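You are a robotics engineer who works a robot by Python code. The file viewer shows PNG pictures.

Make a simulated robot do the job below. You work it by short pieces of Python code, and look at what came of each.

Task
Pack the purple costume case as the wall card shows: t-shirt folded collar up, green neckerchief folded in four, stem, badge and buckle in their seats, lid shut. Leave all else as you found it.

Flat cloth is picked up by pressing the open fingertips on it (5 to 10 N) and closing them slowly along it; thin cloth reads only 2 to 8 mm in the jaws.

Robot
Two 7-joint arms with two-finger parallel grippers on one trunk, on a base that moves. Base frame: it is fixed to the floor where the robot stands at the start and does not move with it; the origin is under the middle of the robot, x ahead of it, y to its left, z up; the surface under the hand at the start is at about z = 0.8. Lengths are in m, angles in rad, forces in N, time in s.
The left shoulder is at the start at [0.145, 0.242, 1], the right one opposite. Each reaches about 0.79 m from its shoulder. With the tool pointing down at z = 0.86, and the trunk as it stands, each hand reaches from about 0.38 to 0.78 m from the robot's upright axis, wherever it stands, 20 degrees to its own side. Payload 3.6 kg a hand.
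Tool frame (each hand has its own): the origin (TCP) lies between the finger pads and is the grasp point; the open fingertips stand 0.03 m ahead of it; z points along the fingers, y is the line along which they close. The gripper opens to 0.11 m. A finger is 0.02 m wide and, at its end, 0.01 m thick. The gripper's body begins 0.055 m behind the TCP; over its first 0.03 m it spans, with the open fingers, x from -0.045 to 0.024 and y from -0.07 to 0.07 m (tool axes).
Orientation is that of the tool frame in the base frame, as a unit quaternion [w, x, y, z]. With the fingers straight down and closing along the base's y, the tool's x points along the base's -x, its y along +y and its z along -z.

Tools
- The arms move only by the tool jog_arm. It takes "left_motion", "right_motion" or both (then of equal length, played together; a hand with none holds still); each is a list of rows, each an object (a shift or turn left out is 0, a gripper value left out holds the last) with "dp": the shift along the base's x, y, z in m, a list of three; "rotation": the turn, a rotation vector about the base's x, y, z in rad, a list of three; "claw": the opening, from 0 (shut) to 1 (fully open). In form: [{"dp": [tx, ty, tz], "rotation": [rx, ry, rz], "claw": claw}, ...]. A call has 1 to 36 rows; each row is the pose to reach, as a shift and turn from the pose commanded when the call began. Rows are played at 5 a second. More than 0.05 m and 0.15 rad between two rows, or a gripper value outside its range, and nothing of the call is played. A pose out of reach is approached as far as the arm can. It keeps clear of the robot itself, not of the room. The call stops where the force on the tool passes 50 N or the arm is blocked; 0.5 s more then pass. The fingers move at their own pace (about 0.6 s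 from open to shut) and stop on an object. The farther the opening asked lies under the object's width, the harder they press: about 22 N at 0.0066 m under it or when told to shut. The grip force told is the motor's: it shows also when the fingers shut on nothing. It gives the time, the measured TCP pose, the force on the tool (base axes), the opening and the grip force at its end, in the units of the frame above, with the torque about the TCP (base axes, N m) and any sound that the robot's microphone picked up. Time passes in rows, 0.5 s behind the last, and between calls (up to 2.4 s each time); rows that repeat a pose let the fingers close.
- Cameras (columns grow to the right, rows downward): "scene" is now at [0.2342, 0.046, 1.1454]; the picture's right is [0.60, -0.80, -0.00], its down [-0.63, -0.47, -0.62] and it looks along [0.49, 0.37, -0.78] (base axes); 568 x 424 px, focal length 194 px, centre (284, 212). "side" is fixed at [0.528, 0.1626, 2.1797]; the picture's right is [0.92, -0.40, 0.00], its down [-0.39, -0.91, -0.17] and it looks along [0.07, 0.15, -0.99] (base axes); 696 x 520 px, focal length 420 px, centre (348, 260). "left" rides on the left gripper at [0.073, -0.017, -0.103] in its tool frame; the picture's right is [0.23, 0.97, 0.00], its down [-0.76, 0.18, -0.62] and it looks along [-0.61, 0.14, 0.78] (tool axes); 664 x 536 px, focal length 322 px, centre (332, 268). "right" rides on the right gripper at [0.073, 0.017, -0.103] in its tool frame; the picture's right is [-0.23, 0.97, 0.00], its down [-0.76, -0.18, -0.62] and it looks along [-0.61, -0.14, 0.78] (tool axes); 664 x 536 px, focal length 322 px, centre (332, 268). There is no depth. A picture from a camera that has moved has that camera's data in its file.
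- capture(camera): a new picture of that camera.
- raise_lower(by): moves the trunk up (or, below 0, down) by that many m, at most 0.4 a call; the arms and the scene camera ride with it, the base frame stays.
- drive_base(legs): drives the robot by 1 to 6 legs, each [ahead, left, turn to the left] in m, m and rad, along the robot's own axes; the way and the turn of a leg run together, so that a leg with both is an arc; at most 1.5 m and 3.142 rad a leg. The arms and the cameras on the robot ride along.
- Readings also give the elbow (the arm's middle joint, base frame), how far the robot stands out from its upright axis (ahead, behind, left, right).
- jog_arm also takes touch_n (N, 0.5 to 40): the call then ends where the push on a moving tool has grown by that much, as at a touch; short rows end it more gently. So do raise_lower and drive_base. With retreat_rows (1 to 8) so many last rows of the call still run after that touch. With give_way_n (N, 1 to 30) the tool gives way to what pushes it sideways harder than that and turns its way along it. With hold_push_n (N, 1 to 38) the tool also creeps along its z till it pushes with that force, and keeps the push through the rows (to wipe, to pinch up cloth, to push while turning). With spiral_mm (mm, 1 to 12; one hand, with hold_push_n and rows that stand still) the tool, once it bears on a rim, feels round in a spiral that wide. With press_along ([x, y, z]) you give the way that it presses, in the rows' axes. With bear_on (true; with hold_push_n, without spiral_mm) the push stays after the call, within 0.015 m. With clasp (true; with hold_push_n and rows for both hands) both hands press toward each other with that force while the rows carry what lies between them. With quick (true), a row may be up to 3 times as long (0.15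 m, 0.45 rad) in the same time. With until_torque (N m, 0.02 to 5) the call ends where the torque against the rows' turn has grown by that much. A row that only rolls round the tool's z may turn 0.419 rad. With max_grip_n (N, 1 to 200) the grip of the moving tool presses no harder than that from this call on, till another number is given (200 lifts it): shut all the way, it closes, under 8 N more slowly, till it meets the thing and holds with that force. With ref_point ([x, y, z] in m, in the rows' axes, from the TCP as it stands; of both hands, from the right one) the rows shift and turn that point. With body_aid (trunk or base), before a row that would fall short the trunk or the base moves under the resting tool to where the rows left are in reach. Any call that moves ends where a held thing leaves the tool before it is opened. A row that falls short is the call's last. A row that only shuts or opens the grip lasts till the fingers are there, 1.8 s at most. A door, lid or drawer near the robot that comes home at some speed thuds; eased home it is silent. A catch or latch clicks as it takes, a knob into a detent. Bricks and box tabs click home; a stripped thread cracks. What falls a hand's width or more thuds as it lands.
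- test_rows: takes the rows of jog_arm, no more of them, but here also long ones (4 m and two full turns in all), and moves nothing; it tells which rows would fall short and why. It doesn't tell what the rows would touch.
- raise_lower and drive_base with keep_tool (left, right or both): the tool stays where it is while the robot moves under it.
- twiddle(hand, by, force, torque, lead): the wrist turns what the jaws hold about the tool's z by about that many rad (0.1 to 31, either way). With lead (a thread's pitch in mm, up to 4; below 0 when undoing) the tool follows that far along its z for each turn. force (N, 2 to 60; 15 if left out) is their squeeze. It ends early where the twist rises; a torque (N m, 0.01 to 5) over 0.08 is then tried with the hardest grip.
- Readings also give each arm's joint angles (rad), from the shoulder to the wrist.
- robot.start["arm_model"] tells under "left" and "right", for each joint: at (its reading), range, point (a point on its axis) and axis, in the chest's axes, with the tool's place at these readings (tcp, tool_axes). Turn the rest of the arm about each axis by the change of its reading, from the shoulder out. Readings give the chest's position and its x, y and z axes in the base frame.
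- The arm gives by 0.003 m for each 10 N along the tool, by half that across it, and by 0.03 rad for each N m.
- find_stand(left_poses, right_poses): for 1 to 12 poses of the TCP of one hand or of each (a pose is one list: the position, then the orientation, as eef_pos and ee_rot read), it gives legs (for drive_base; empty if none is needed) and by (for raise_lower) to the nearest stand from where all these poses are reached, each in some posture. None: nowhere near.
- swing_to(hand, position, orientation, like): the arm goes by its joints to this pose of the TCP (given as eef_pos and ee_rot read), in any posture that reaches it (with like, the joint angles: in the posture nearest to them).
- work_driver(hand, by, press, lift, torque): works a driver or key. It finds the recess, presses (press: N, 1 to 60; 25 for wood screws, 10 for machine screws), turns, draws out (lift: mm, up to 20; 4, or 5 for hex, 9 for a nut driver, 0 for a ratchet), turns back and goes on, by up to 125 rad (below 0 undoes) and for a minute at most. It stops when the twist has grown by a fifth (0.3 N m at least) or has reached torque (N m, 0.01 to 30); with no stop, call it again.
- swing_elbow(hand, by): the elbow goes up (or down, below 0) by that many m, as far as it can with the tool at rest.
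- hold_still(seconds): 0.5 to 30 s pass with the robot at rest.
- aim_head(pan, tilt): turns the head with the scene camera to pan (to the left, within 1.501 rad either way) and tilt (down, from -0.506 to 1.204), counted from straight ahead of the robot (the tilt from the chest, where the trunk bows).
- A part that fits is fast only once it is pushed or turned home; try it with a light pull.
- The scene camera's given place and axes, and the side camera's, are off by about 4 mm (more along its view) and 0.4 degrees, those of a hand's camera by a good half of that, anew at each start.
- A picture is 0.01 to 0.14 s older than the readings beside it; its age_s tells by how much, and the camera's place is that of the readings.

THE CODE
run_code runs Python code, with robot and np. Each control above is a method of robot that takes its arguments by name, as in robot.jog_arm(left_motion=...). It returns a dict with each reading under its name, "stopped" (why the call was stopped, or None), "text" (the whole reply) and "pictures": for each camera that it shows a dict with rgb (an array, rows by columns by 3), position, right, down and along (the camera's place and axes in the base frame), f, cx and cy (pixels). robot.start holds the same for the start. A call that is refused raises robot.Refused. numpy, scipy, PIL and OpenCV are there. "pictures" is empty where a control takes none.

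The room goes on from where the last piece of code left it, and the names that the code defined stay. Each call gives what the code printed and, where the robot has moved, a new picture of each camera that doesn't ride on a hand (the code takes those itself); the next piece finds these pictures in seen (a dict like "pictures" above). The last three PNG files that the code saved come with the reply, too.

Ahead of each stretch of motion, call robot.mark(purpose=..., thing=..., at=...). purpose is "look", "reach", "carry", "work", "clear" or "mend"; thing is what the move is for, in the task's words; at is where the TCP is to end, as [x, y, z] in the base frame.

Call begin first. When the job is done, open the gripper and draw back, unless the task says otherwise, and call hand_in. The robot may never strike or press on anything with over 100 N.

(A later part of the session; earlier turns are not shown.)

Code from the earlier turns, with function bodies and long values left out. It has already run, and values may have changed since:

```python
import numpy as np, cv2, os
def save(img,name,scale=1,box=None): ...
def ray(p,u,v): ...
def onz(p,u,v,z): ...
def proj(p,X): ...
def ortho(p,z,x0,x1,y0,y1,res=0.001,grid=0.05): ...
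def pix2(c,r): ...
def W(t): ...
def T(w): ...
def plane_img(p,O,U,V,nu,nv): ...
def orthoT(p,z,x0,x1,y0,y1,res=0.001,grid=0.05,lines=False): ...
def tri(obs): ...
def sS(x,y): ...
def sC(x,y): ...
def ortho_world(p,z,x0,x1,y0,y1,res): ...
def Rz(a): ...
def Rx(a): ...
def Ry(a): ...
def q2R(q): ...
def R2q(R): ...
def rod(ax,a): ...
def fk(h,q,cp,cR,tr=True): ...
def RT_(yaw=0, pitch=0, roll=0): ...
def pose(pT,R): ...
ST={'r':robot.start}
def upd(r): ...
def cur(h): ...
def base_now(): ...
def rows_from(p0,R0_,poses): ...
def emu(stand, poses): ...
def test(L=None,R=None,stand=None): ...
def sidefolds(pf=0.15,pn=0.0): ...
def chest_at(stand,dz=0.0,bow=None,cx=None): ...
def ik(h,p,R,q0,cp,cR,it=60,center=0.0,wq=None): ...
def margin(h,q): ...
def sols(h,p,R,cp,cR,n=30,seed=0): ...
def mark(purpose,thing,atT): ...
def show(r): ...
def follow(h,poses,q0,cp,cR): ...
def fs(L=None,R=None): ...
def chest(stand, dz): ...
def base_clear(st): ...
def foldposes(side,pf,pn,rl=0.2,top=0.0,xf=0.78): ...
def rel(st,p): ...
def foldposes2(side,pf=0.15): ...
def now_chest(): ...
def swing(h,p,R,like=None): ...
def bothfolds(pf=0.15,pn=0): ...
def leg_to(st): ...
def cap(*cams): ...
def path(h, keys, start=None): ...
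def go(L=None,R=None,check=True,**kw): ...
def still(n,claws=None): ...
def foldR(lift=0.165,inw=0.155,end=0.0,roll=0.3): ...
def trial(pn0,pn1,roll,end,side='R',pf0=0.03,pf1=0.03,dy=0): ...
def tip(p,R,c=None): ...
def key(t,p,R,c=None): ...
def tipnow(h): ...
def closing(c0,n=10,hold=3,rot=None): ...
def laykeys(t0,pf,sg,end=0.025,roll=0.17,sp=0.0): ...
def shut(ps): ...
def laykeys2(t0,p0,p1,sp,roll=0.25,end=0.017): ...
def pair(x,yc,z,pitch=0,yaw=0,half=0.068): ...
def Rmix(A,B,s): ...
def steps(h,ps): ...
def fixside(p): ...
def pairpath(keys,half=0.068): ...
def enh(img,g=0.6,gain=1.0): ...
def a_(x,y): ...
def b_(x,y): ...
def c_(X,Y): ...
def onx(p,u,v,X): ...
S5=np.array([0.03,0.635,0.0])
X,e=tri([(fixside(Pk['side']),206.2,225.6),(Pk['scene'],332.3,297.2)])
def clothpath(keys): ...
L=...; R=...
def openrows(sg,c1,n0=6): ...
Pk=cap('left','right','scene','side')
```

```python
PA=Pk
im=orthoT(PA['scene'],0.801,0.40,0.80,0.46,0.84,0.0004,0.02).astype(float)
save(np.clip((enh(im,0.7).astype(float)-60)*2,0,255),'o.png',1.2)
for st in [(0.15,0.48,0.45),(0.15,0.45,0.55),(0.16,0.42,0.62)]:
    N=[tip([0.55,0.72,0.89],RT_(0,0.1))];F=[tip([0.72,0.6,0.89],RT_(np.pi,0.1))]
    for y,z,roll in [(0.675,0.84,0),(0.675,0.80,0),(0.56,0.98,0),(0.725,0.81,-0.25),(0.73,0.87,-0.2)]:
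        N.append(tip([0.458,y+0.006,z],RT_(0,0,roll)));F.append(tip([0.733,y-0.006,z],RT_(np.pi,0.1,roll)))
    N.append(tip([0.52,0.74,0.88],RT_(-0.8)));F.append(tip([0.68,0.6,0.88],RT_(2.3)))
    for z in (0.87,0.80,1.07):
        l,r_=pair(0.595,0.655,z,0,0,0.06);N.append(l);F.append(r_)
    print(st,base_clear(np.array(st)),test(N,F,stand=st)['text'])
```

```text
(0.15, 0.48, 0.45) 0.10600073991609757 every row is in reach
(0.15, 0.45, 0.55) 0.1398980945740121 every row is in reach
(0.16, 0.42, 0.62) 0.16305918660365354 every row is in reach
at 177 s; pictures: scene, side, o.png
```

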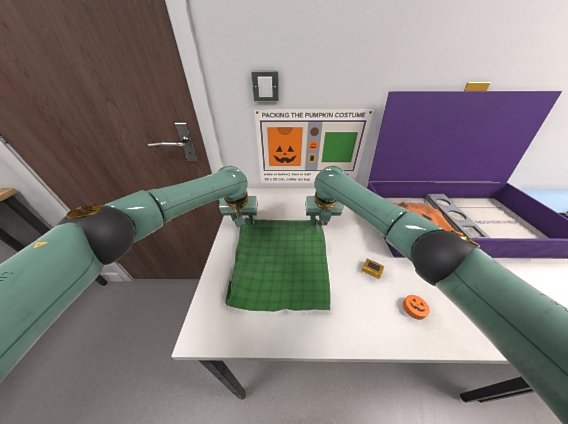

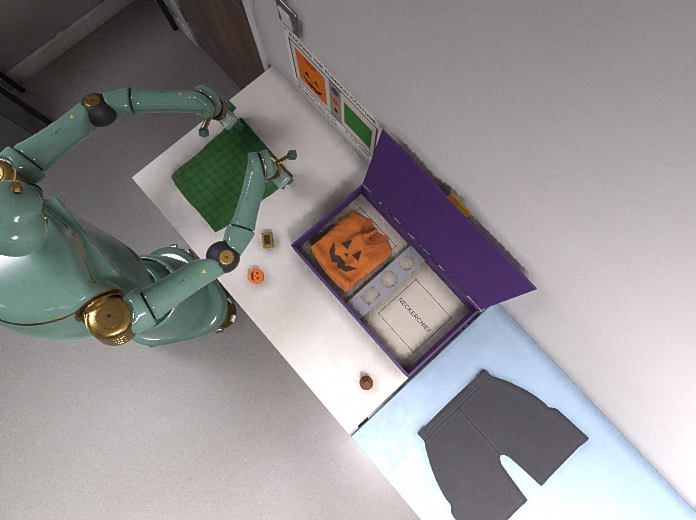

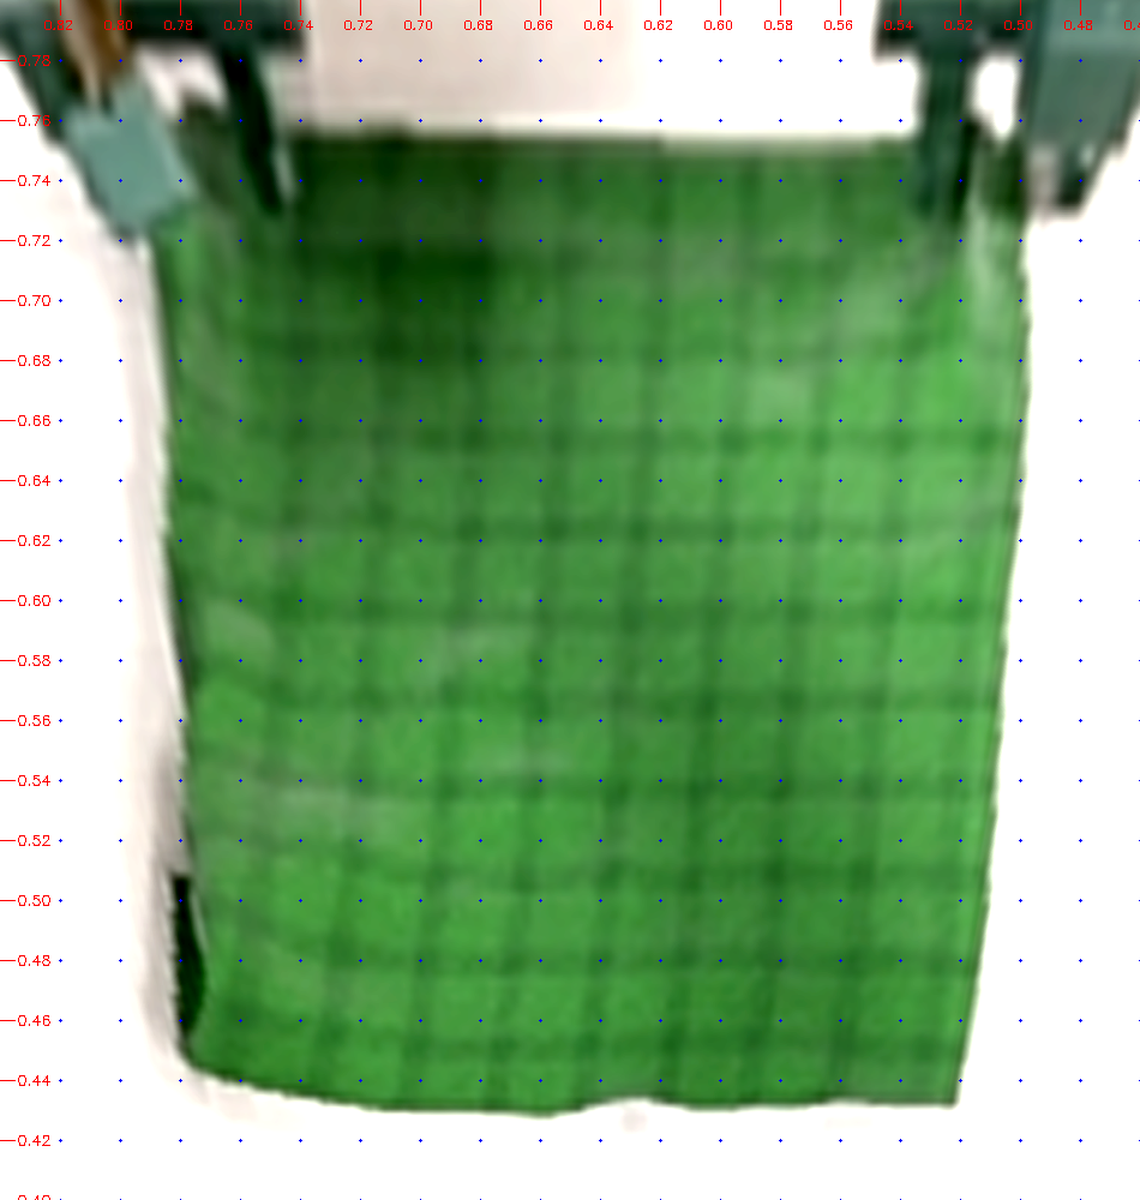

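```python
S6=np.array([0.15,0.47,0.5]); ya=-0.073
eL,eR=emu(S6,[tip([0.452,0.68,0.875],RT_(ya,0)),tip([0.72,0.655,0.875],RT_(np.pi+ya,0.08))])
a=tipnow('left');b=tipnow('right');Ra=cur('left')[1];Rb=cur('right')[1]
L=path('left',[key(4,a+[-0.004,0,0.045],Ra,0.4),(10,[0.62,0.745,0.905],Rmix(Ra,eL[1],0.35),0.38),(20,eL[0],eL[1],None)])
R=path('right',[key(4,b+[-0.004,0,0.045],Rb,0.35),(10,[0.695,0.51,0.90],Rmix(Rb,eR[1],0.35),0.38),(20,eR[0],eR[1],None)])
mark('clear','neckerchief',L[3][0]); r=go(L,R)
if r:
    mark('reach','neckerchief',[0.452,0.68,0.905])
    show(robot.drive_base(legs=[leg_to(S6)])); print(base_now(),tipnow('left'),tipnow('right'))
    Pk=cap('left','right','scene','side')
    ims=[enh(orthoT(Pk[c] if c!='side' else fixside(Pk[c]),0.801,0.40,0.80,0.46,0.84,0.0006,0.02),0.7) for c in ('scene','side','left','right')]
    save(np.vstack([np.hstack(ims[:2]),np.hstack(ims[2:])]),'o.png',1.15)
```

```text
t 182.0 stopped None
left [0.394 0.67  0.905] F [-0.3  0.2  0.1] w 0.0414 g 0.1 q [ 1.84  0.35 -1.73  2.14  2.07 -1.72  1.75] elb [0.428 0.954 1.137]
right [0.615 0.521 0.905] F [ 0.4 -0.3  0.5] w 0.0426 g 0.1 q [ 1.49  0.35 -1.21  1.4   1.95 -2.19 -0.83] elb [0.417 0.309 1.047]
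["left joints allow a turn about the tool's z of: [5.411, -2.443]", "right joints allow a turn about the tool's z of: [4.363, -2.443]"]
t 184.1 stopped None
left [0.452 0.683 0.905] F [-0.6 -0.1  0.1] w 0.0414 g 0.0 q [ 1.84  0.35 -1.73  2.14  2.07 -1.72  1.75] elb [0.345 0.948 1.137]
right [0.717 0.657 0.905] F [ 0.6 -0.3  0.6] w 0.0426 g 0.0 q [ 1.49  0.35 -1.21  1.4   1.95 -2.19 -0.83] elb [0.644 0.377 1.047]
(np.float64(0.15074009196015317), np.float64(0.4759515780789518), np.float64(0.4948594176330433)) [0.452 0.683 0.875] [0.719 0.657 0.875]
at 184 s; pictures: scene, side, o.png
```

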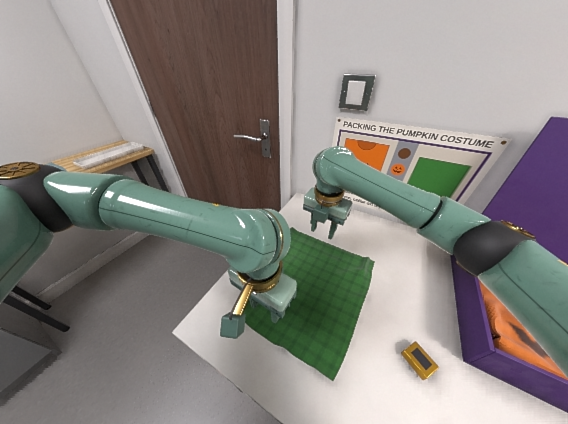

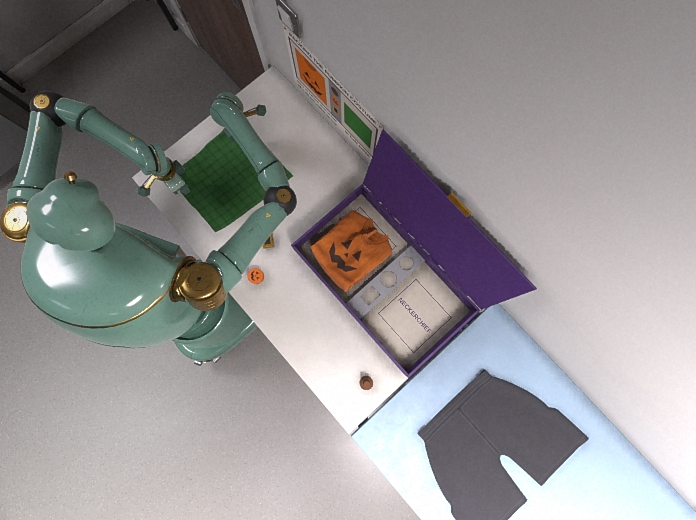

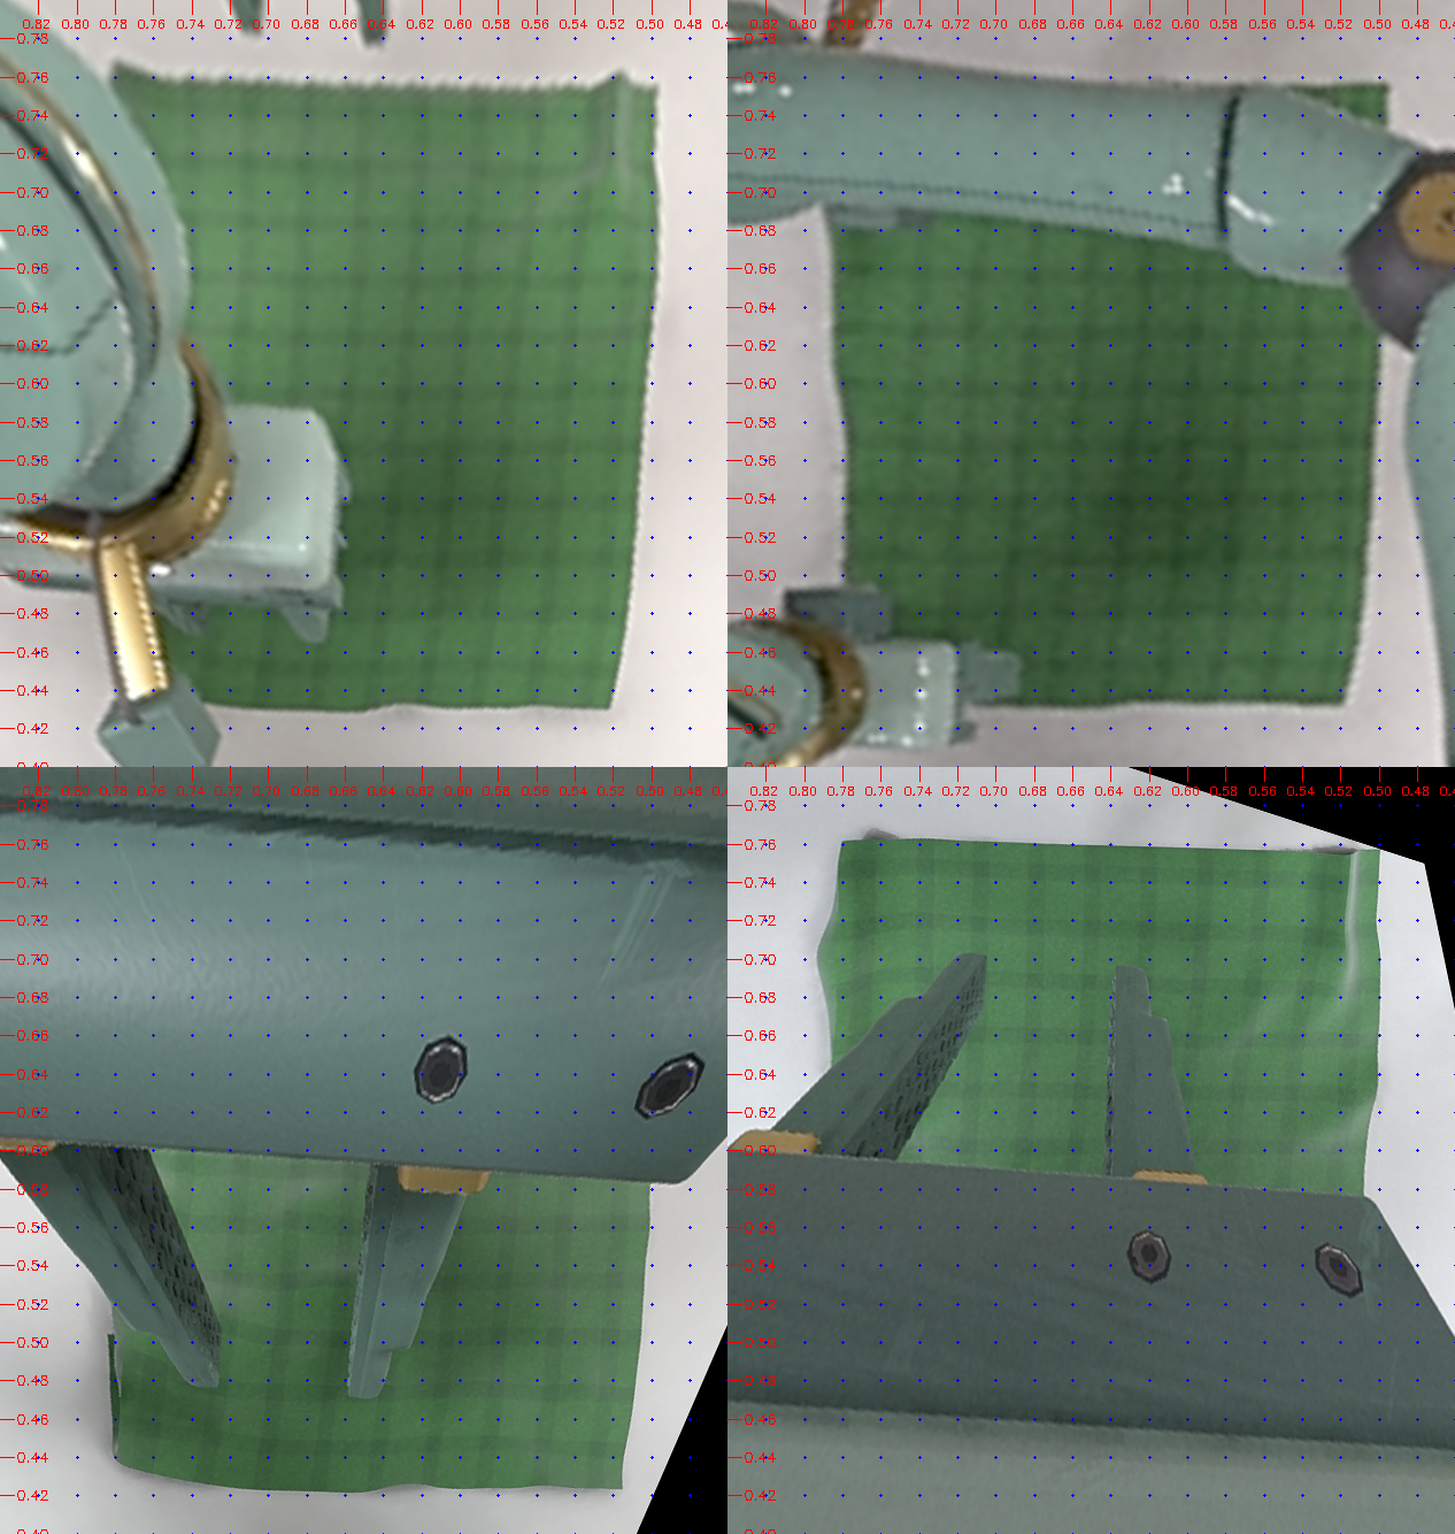

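```python
ya=-0.065
pN=np.array([0.448,0.678]);pF=np.array([0.736,0.660])
L=path('left',[key(7,[*pN,0.810],RT_(ya,0),0.36)]);R=path('right',[key(7,[*pF,0.808],Rz(ya)@RT_(np.pi,0.05),0.36)])
mark('reach','neckerchief',R[-1][0]);r=go(L,R)
if r:
    mark('work','neckerchief',R[-1][0]-[0,0,0.008])
    r=show(robot.jog_arm(left_motion=still(7),right_motion=still(7),hold_push_n=7))
    for h in ('left','right'): print(h,tipnow(h),T(ST['r'][h+'_torque']))
    if min(r['left_contact_force'][2],r['right_contact_force'][2])>4.5:
        r=show(robot.jog_arm(left_motion=closing(0.36,7,1)[1:],right_motion=closing(0.36,7,1)[1:],hold_push_n=7))
Pk=cap('left','right','scene'); save(enh(np.hstack([Pk['left']['rgb'][20:380,140:560],Pk['right']['rgb'][20:380,110:530]]),0.7),'lr.png',2.2)
save(enh(Pk['scene']['rgb'],0.7),'z3.png',6,(200,190,400,400))
```

```text
t 186.1 stopped None
left [0.447 0.678 0.839] F [-0.5 -0.2  0.4] w 0.0414 g 0.1 q [ 1.69  0.33 -1.81  2.11  1.86 -1.66  1.74] elb [0.349 0.943 1.089]
right [0.734 0.66  0.838] F [ 0.5 -0.2  0.6] w 0.0395 g 0.1 q [ 1.36  0.3  -1.18  1.24  1.74 -2.05 -1.06] elb [0.629 0.387 1.011]
["left joints allow a turn about the tool's z of: [5.236, -1.222]", "right joints allow a turn about the tool's z of: [4.189, -1.92]"]
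t 187.7 stopped None
left [0.447 0.678 0.832] F [ 0.3 -0.9  6.6] w 0.0386 g 0.5 q [ 1.67  0.33 -1.82  2.1   1.83 -1.65  1.74] elb [0.347 0.943 1.083]
right [0.735 0.66  0.828] F [ 0.1 -0.3  8.6] w 0.0398 g 0.0 q [ 1.35  0.28 -1.18  1.21  1.72 -2.03 -1.09] elb [0.627 0.389 1.006]
left [0.447 0.678 0.802] [-0.082 -0.025  0.02 ]
right [0.736 0.66  0.798] [-0.212  0.186 -0.01 ]
t 195.5 stopped None
left [0.448 0.678 0.832] F [-1.2  0.4  8.9] w 0.002 g 22.0 q [ 1.67  0.33 -1.82  2.1   1.83 -1.65  1.74] elb [0.347 0.943 1.083]
right [0.735 0.661 0.828] F [ 0.2 -1.1  7.3] w 0.0067 g 6.7 q [ 1.35  0.28 -1.17  1.21  1.71 -2.02 -1.09] elb [0.627 0.389 1.006]
at 196 s; pictures: scene, side, lr.png, z3.png
```

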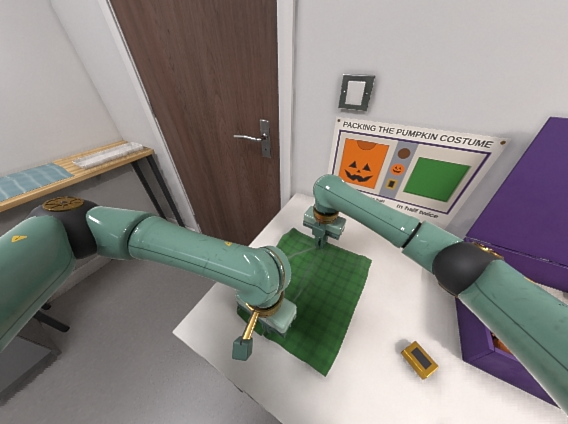

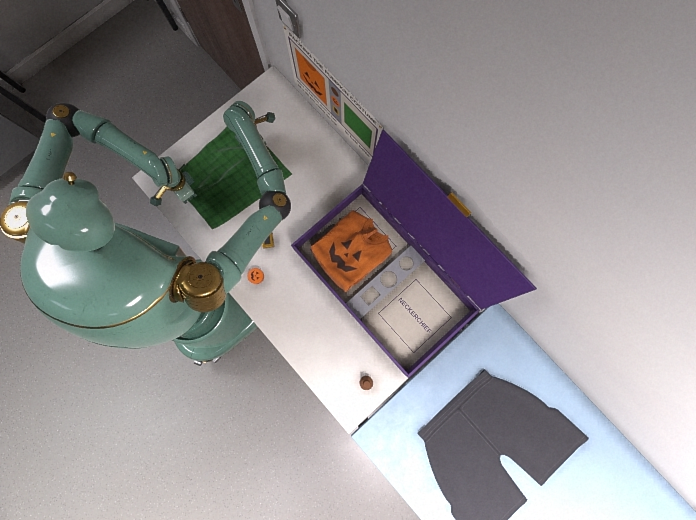

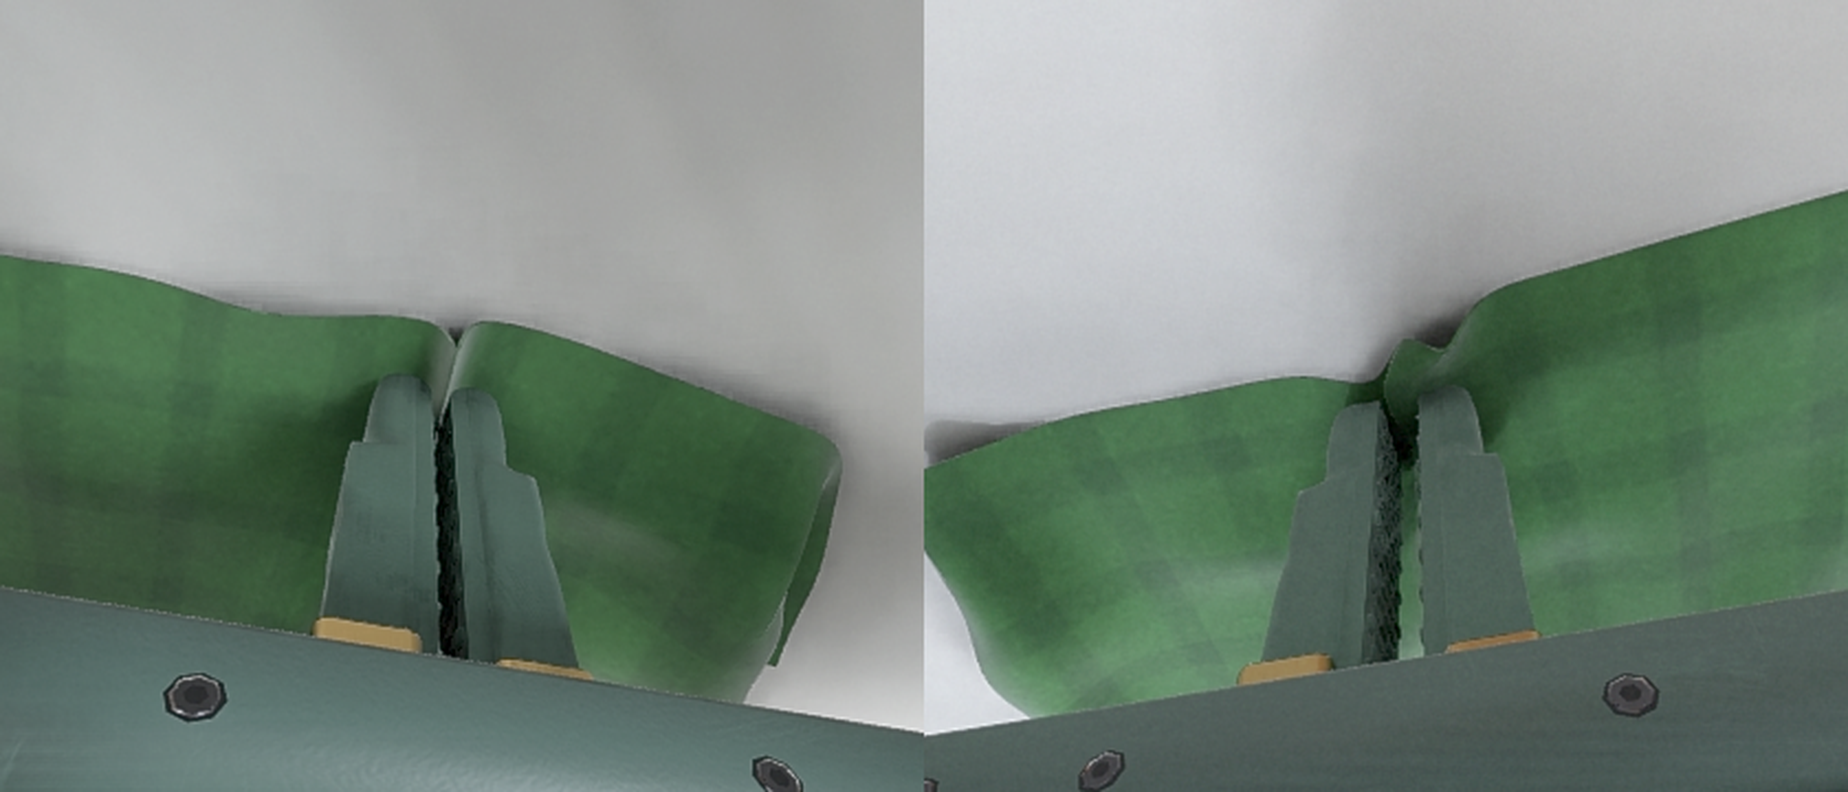

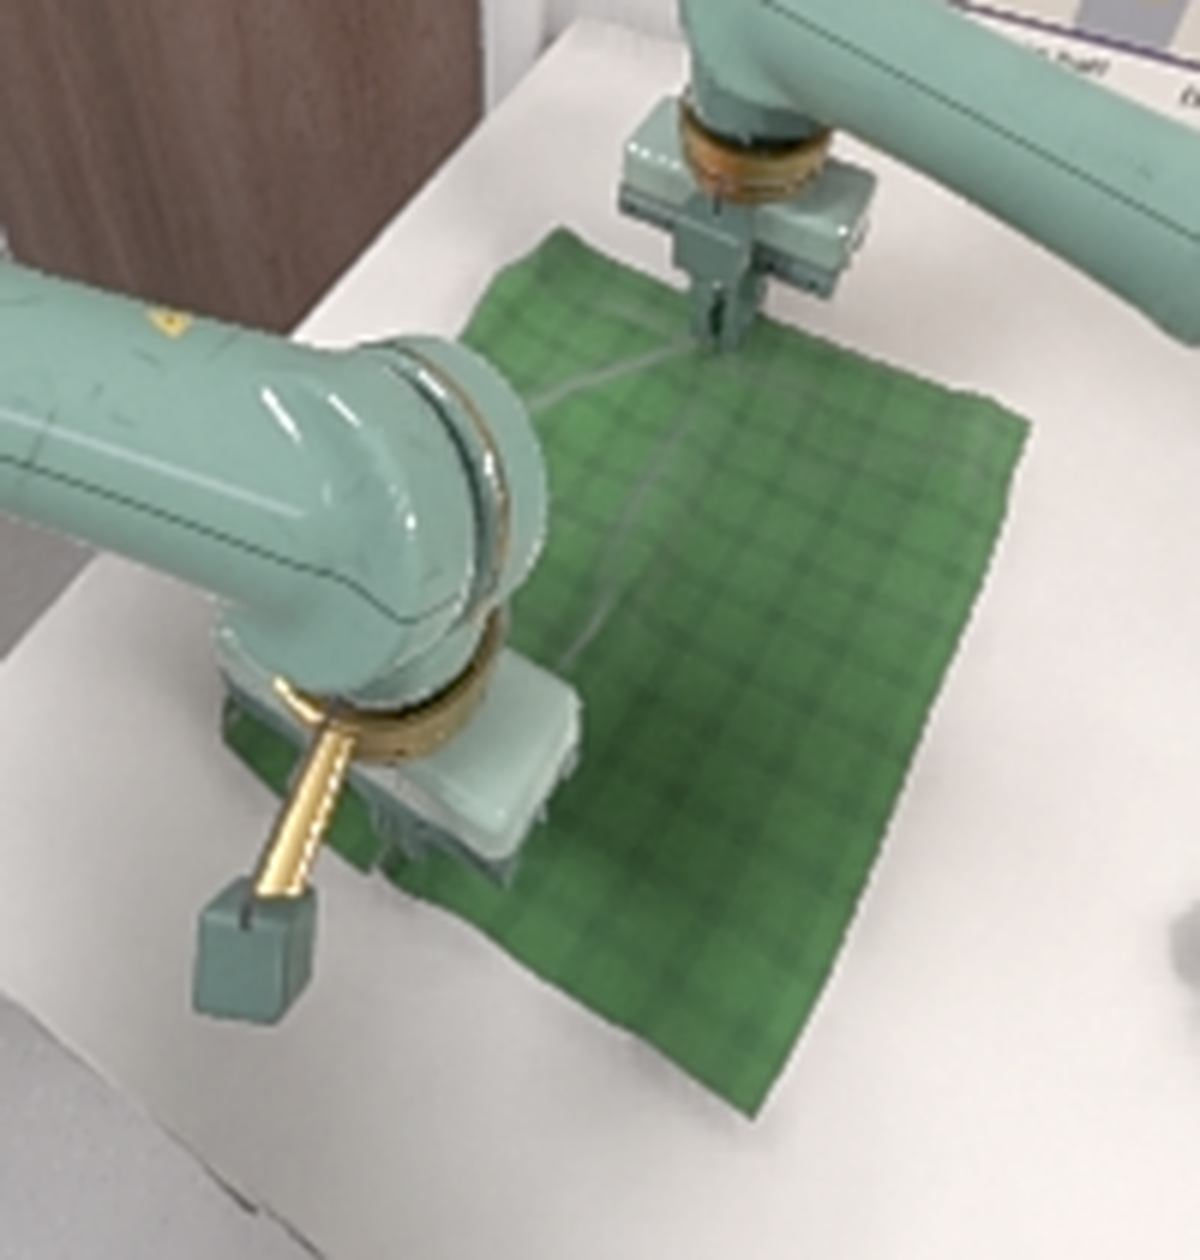

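```python
mark('mend','neckerchief',cur('right')[0])
rows=[{'claw':c} for c in (0.14,0.22,0.30,0.37)]+[{'rotation':[float(v) for v in W([-0.016,0,0])],'claw':0.37}]*5
r=show(robot.jog_arm(right_motion=rows,hold_push_n=6)); print(tipnow('right'),T(r['right_torque']),cur('right')[1])
Pk=cap('right'); save(enh(orthoT(Pk['right'],0.799,0.64,0.80,0.50,0.80,0.0002,0.02),0.7),'o.png',1)
```

```text
t 200.9 stopped None
left [0.448 0.678 0.832] F [-1.5  0.6  9. ] w 0.002 g 22.2 q [ 1.67  0.33 -1.82  2.1   1.83 -1.65  1.74] elb [0.347 0.943 1.083]
right [0.735 0.661 0.828] F [-0.3 -0.   5.2] w 0.0406 g 0.1 q [ 1.35  0.28 -1.18  1.19  1.73 -2.04 -1.09] elb [0.626 0.393 1.007]
[0.736 0.66  0.798] [0.114 0.12  0.01 ] [[ 0.997 -0.069  0.046]
 [-0.068 -0.998 -0.015]
 [ 0.047  0.012 -0.999]]
at 201 s; pictures: scene, side, o.png
```

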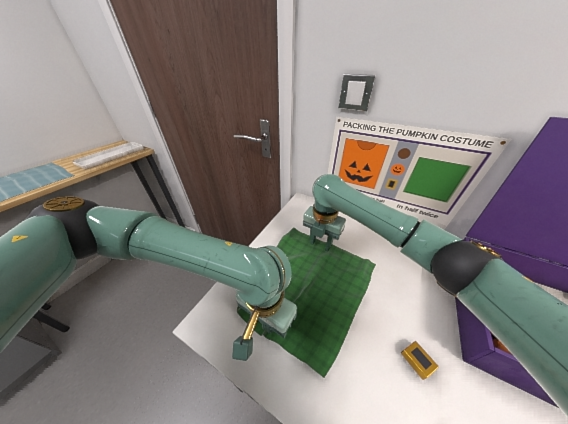

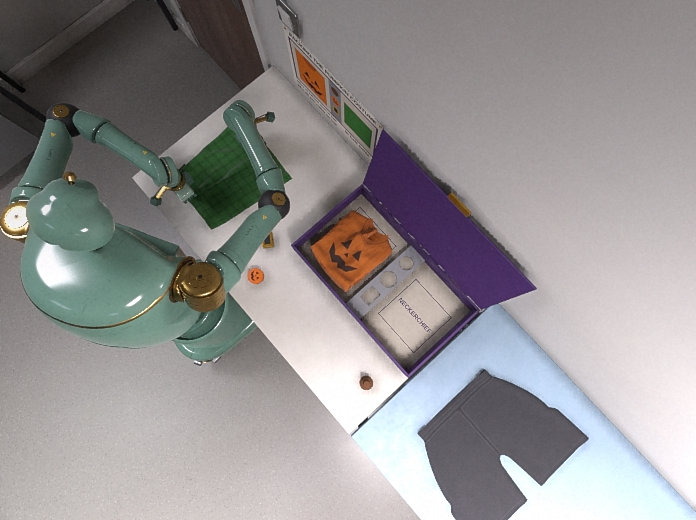

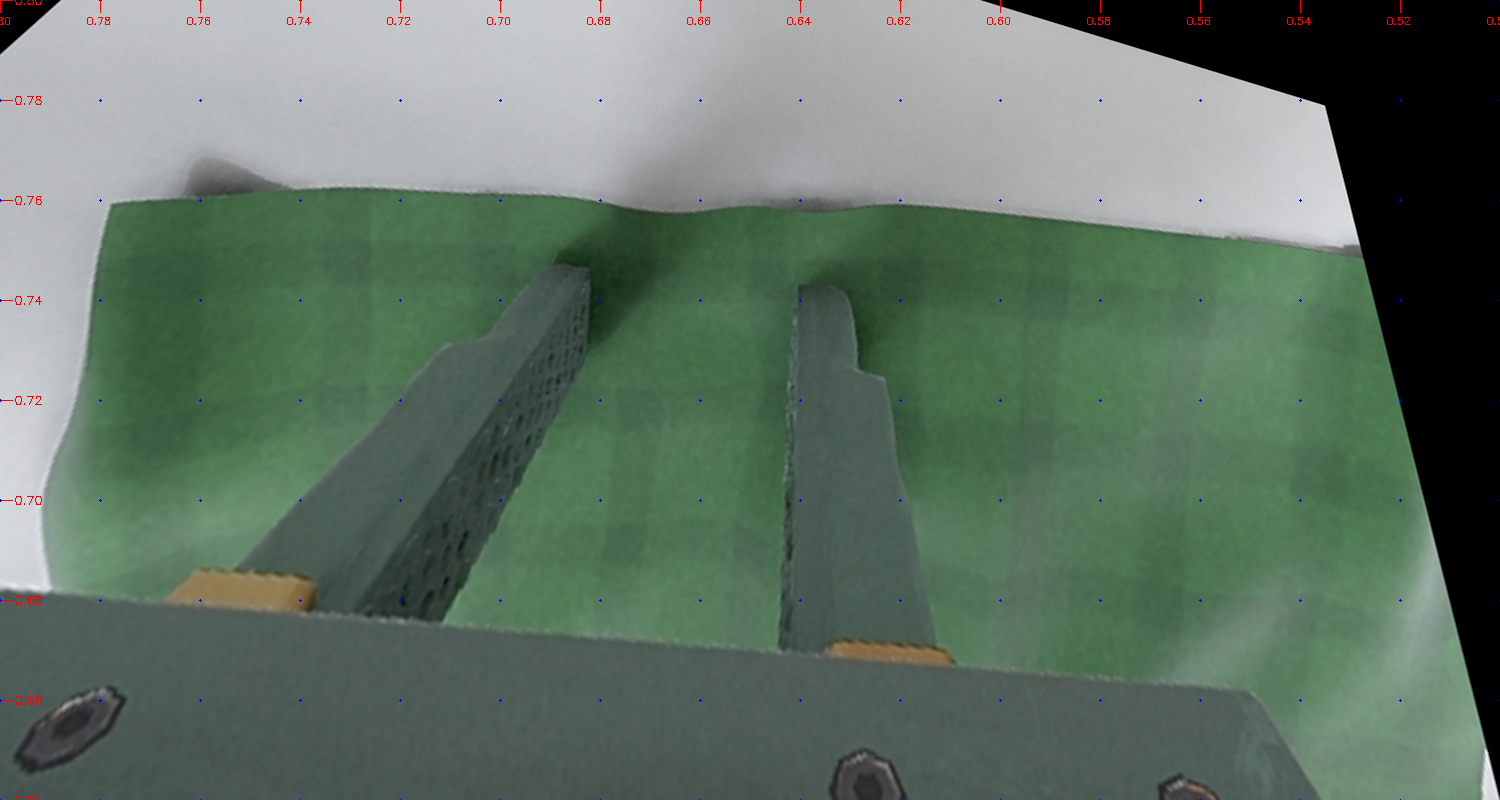

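```python
def level(h,axis,push=8,tries=3,first=None):
    # small rolls about the given table axis until both fingertips carry the push
    out=[]
    for i in range(tries):
        r=ST['r'];tq=T(r[h+'_torque']);F=T(r[h+'_contact_force'])
        m=(tq-np.cross(0.03*cur(h)[1][:,2],F))@axis; ry=m/max(F[2],1)
        out.append(round(float(ry),4))
        if abs(ry)<0.012 and not(first and i==0): break
        d=first if (first and i==0) else float(np.clip(0.03*m,-0.006,0.006))
        rows=[{'rotation':[float(v) for v in W(np.array(axis)*d)]}]*4
        upd(robot.jog_arm(**{h+'_motion':rows},hold_push_n=push))
    r=ST['r'];tq=T(r[h+'_torque']);F=T(r[h+'_contact_force']);ry=((tq-np.cross(0.03*cur(h)[1][:,2],F))@axis)/max(F[2],1)
    print(h,out,'now',ry,F);return ry
ry=level('right',[1,0,0],8,2,first=0.007)
if abs(ry)<0.014:
    mark('work','neckerchief',cur('right')[0])
    r=show(robot.jog_arm(right_motion=closing(0.37,7,1)[1:],hold_push_n=8))
Pk=cap('left','right','scene'); save(enh(np.hstack([Pk['left']['rgb'][20:380,140:560],Pk['right']['rgb'][20:380,110:530]]),0.7),'lr.png',2.2)
save(enh(Pk['scene']['rgb'],0.7),'z3.png',6,(200,190,400,400))
```

```text
right [0.0223, -0.0101] now -0.010132361803567863 [-0.38   0.442  7.3  ]
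t 209.7 stopped None
left [0.448 0.678 0.832] F [-1.2  0.6  8.7] w 0.002 g 21.8 q [ 1.67  0.33 -1.82  2.1   1.83 -1.65  1.74] elb [0.347 0.943 1.083]
right [0.735 0.66  0.828] F [-0.3  0.2  7.2] w 0.0059 g 2.4 q [ 1.35  0.28 -1.17  1.2   1.72 -2.03 -1.09] elb [0.626 0.39  1.007]
at 210 s; pictures: scene, side, lr.png, z3.png
```

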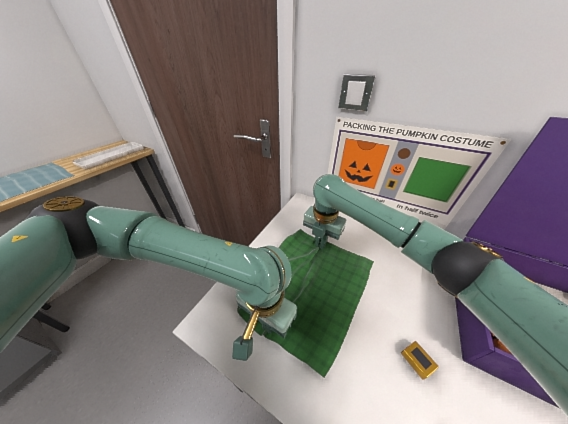

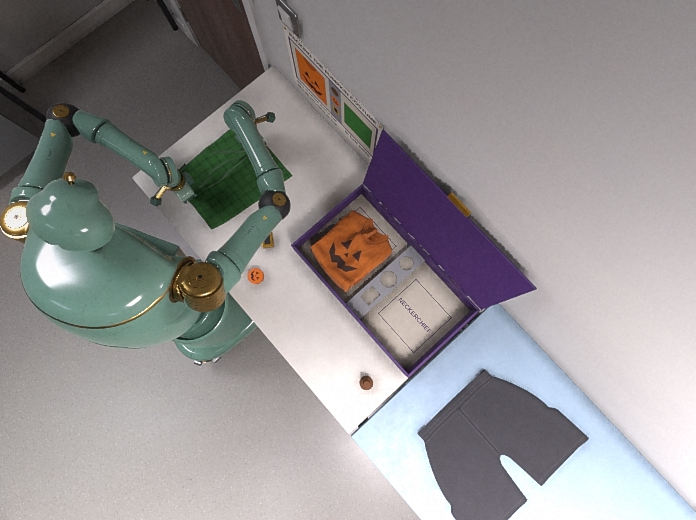

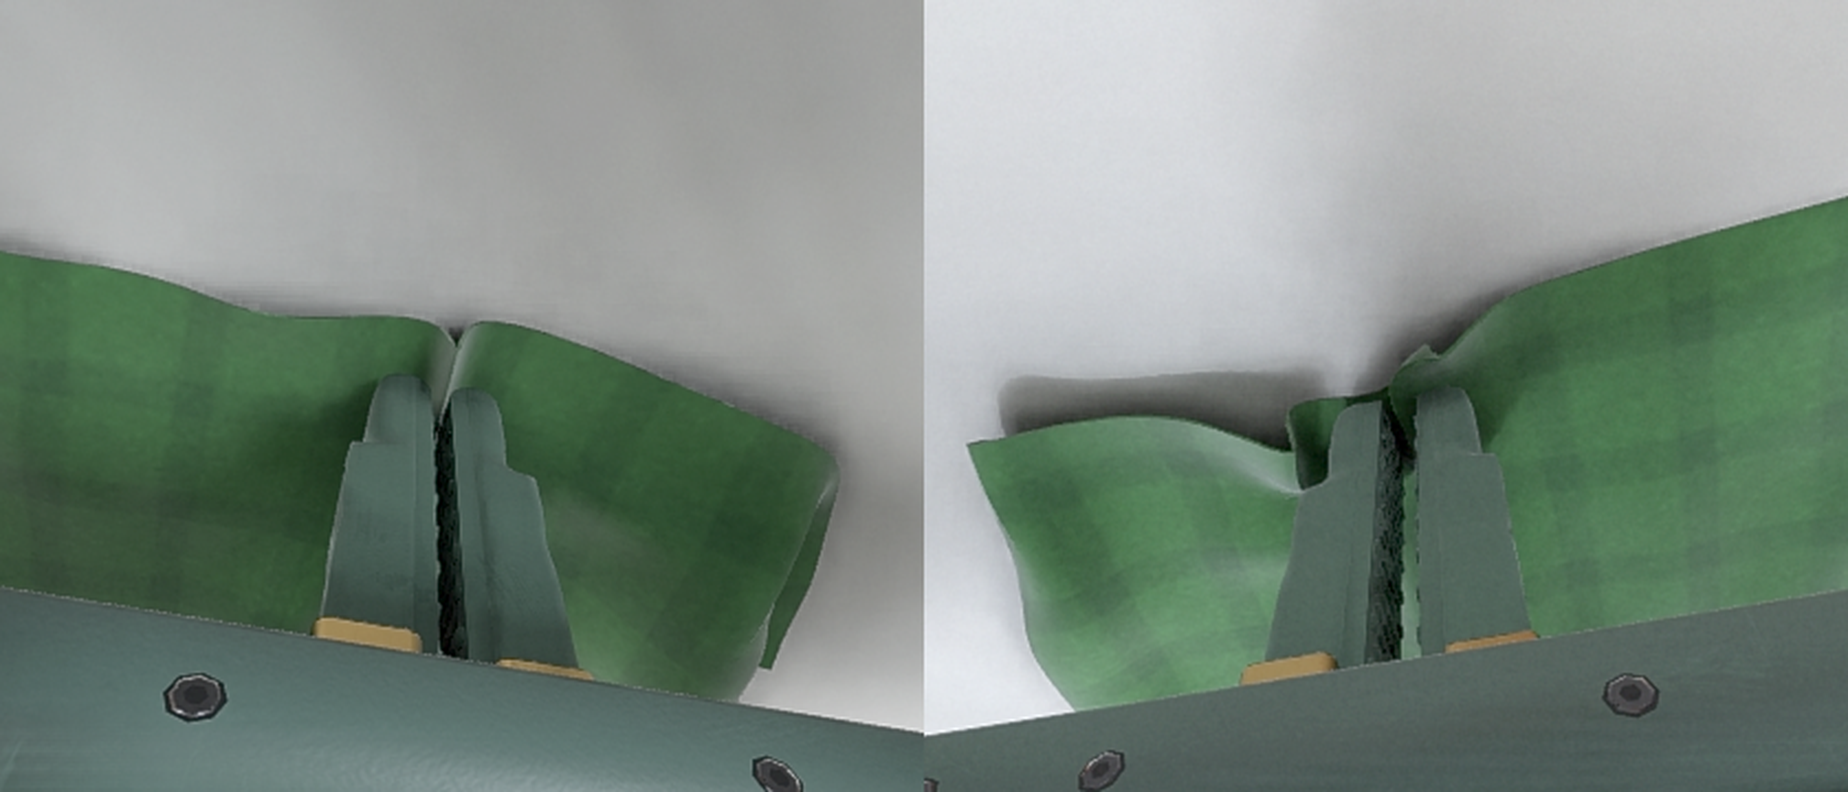

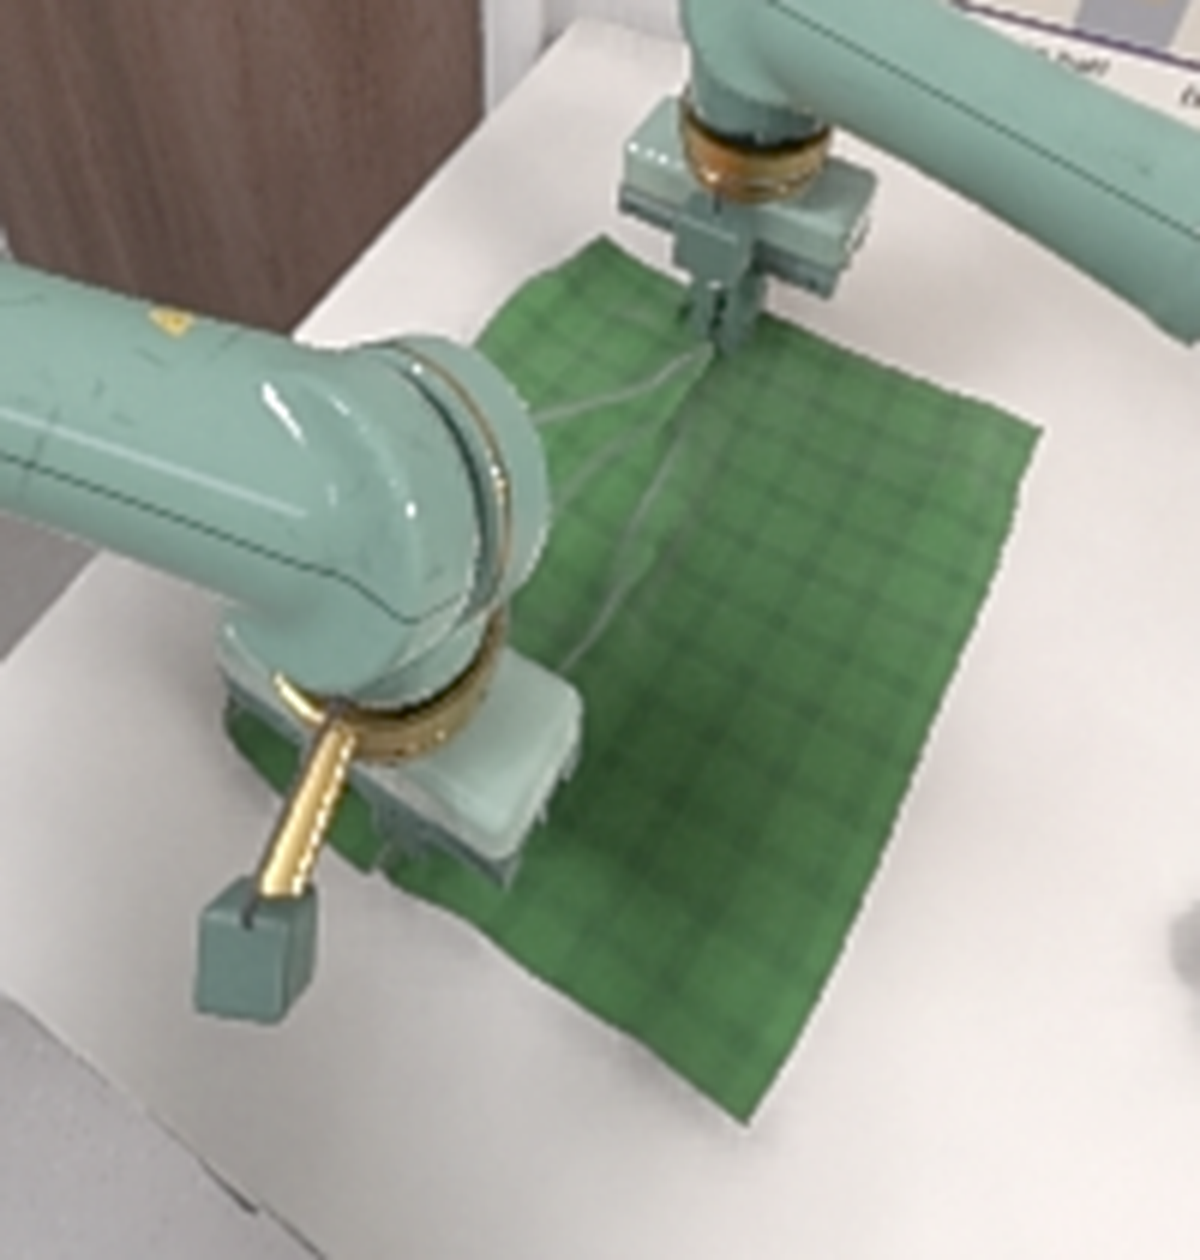

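```python
save(enh(Pk['right']['rgb'],0.55),'z1.png',8,(240,130,420,290))
save(enh(orthoT(Pk['right'],0.799,0.64,0.80,0.50,0.80,0.0002,0.02),0.7),'o.png',1)
```

```text
at 210 s; pictures: z1.png, o.png
```

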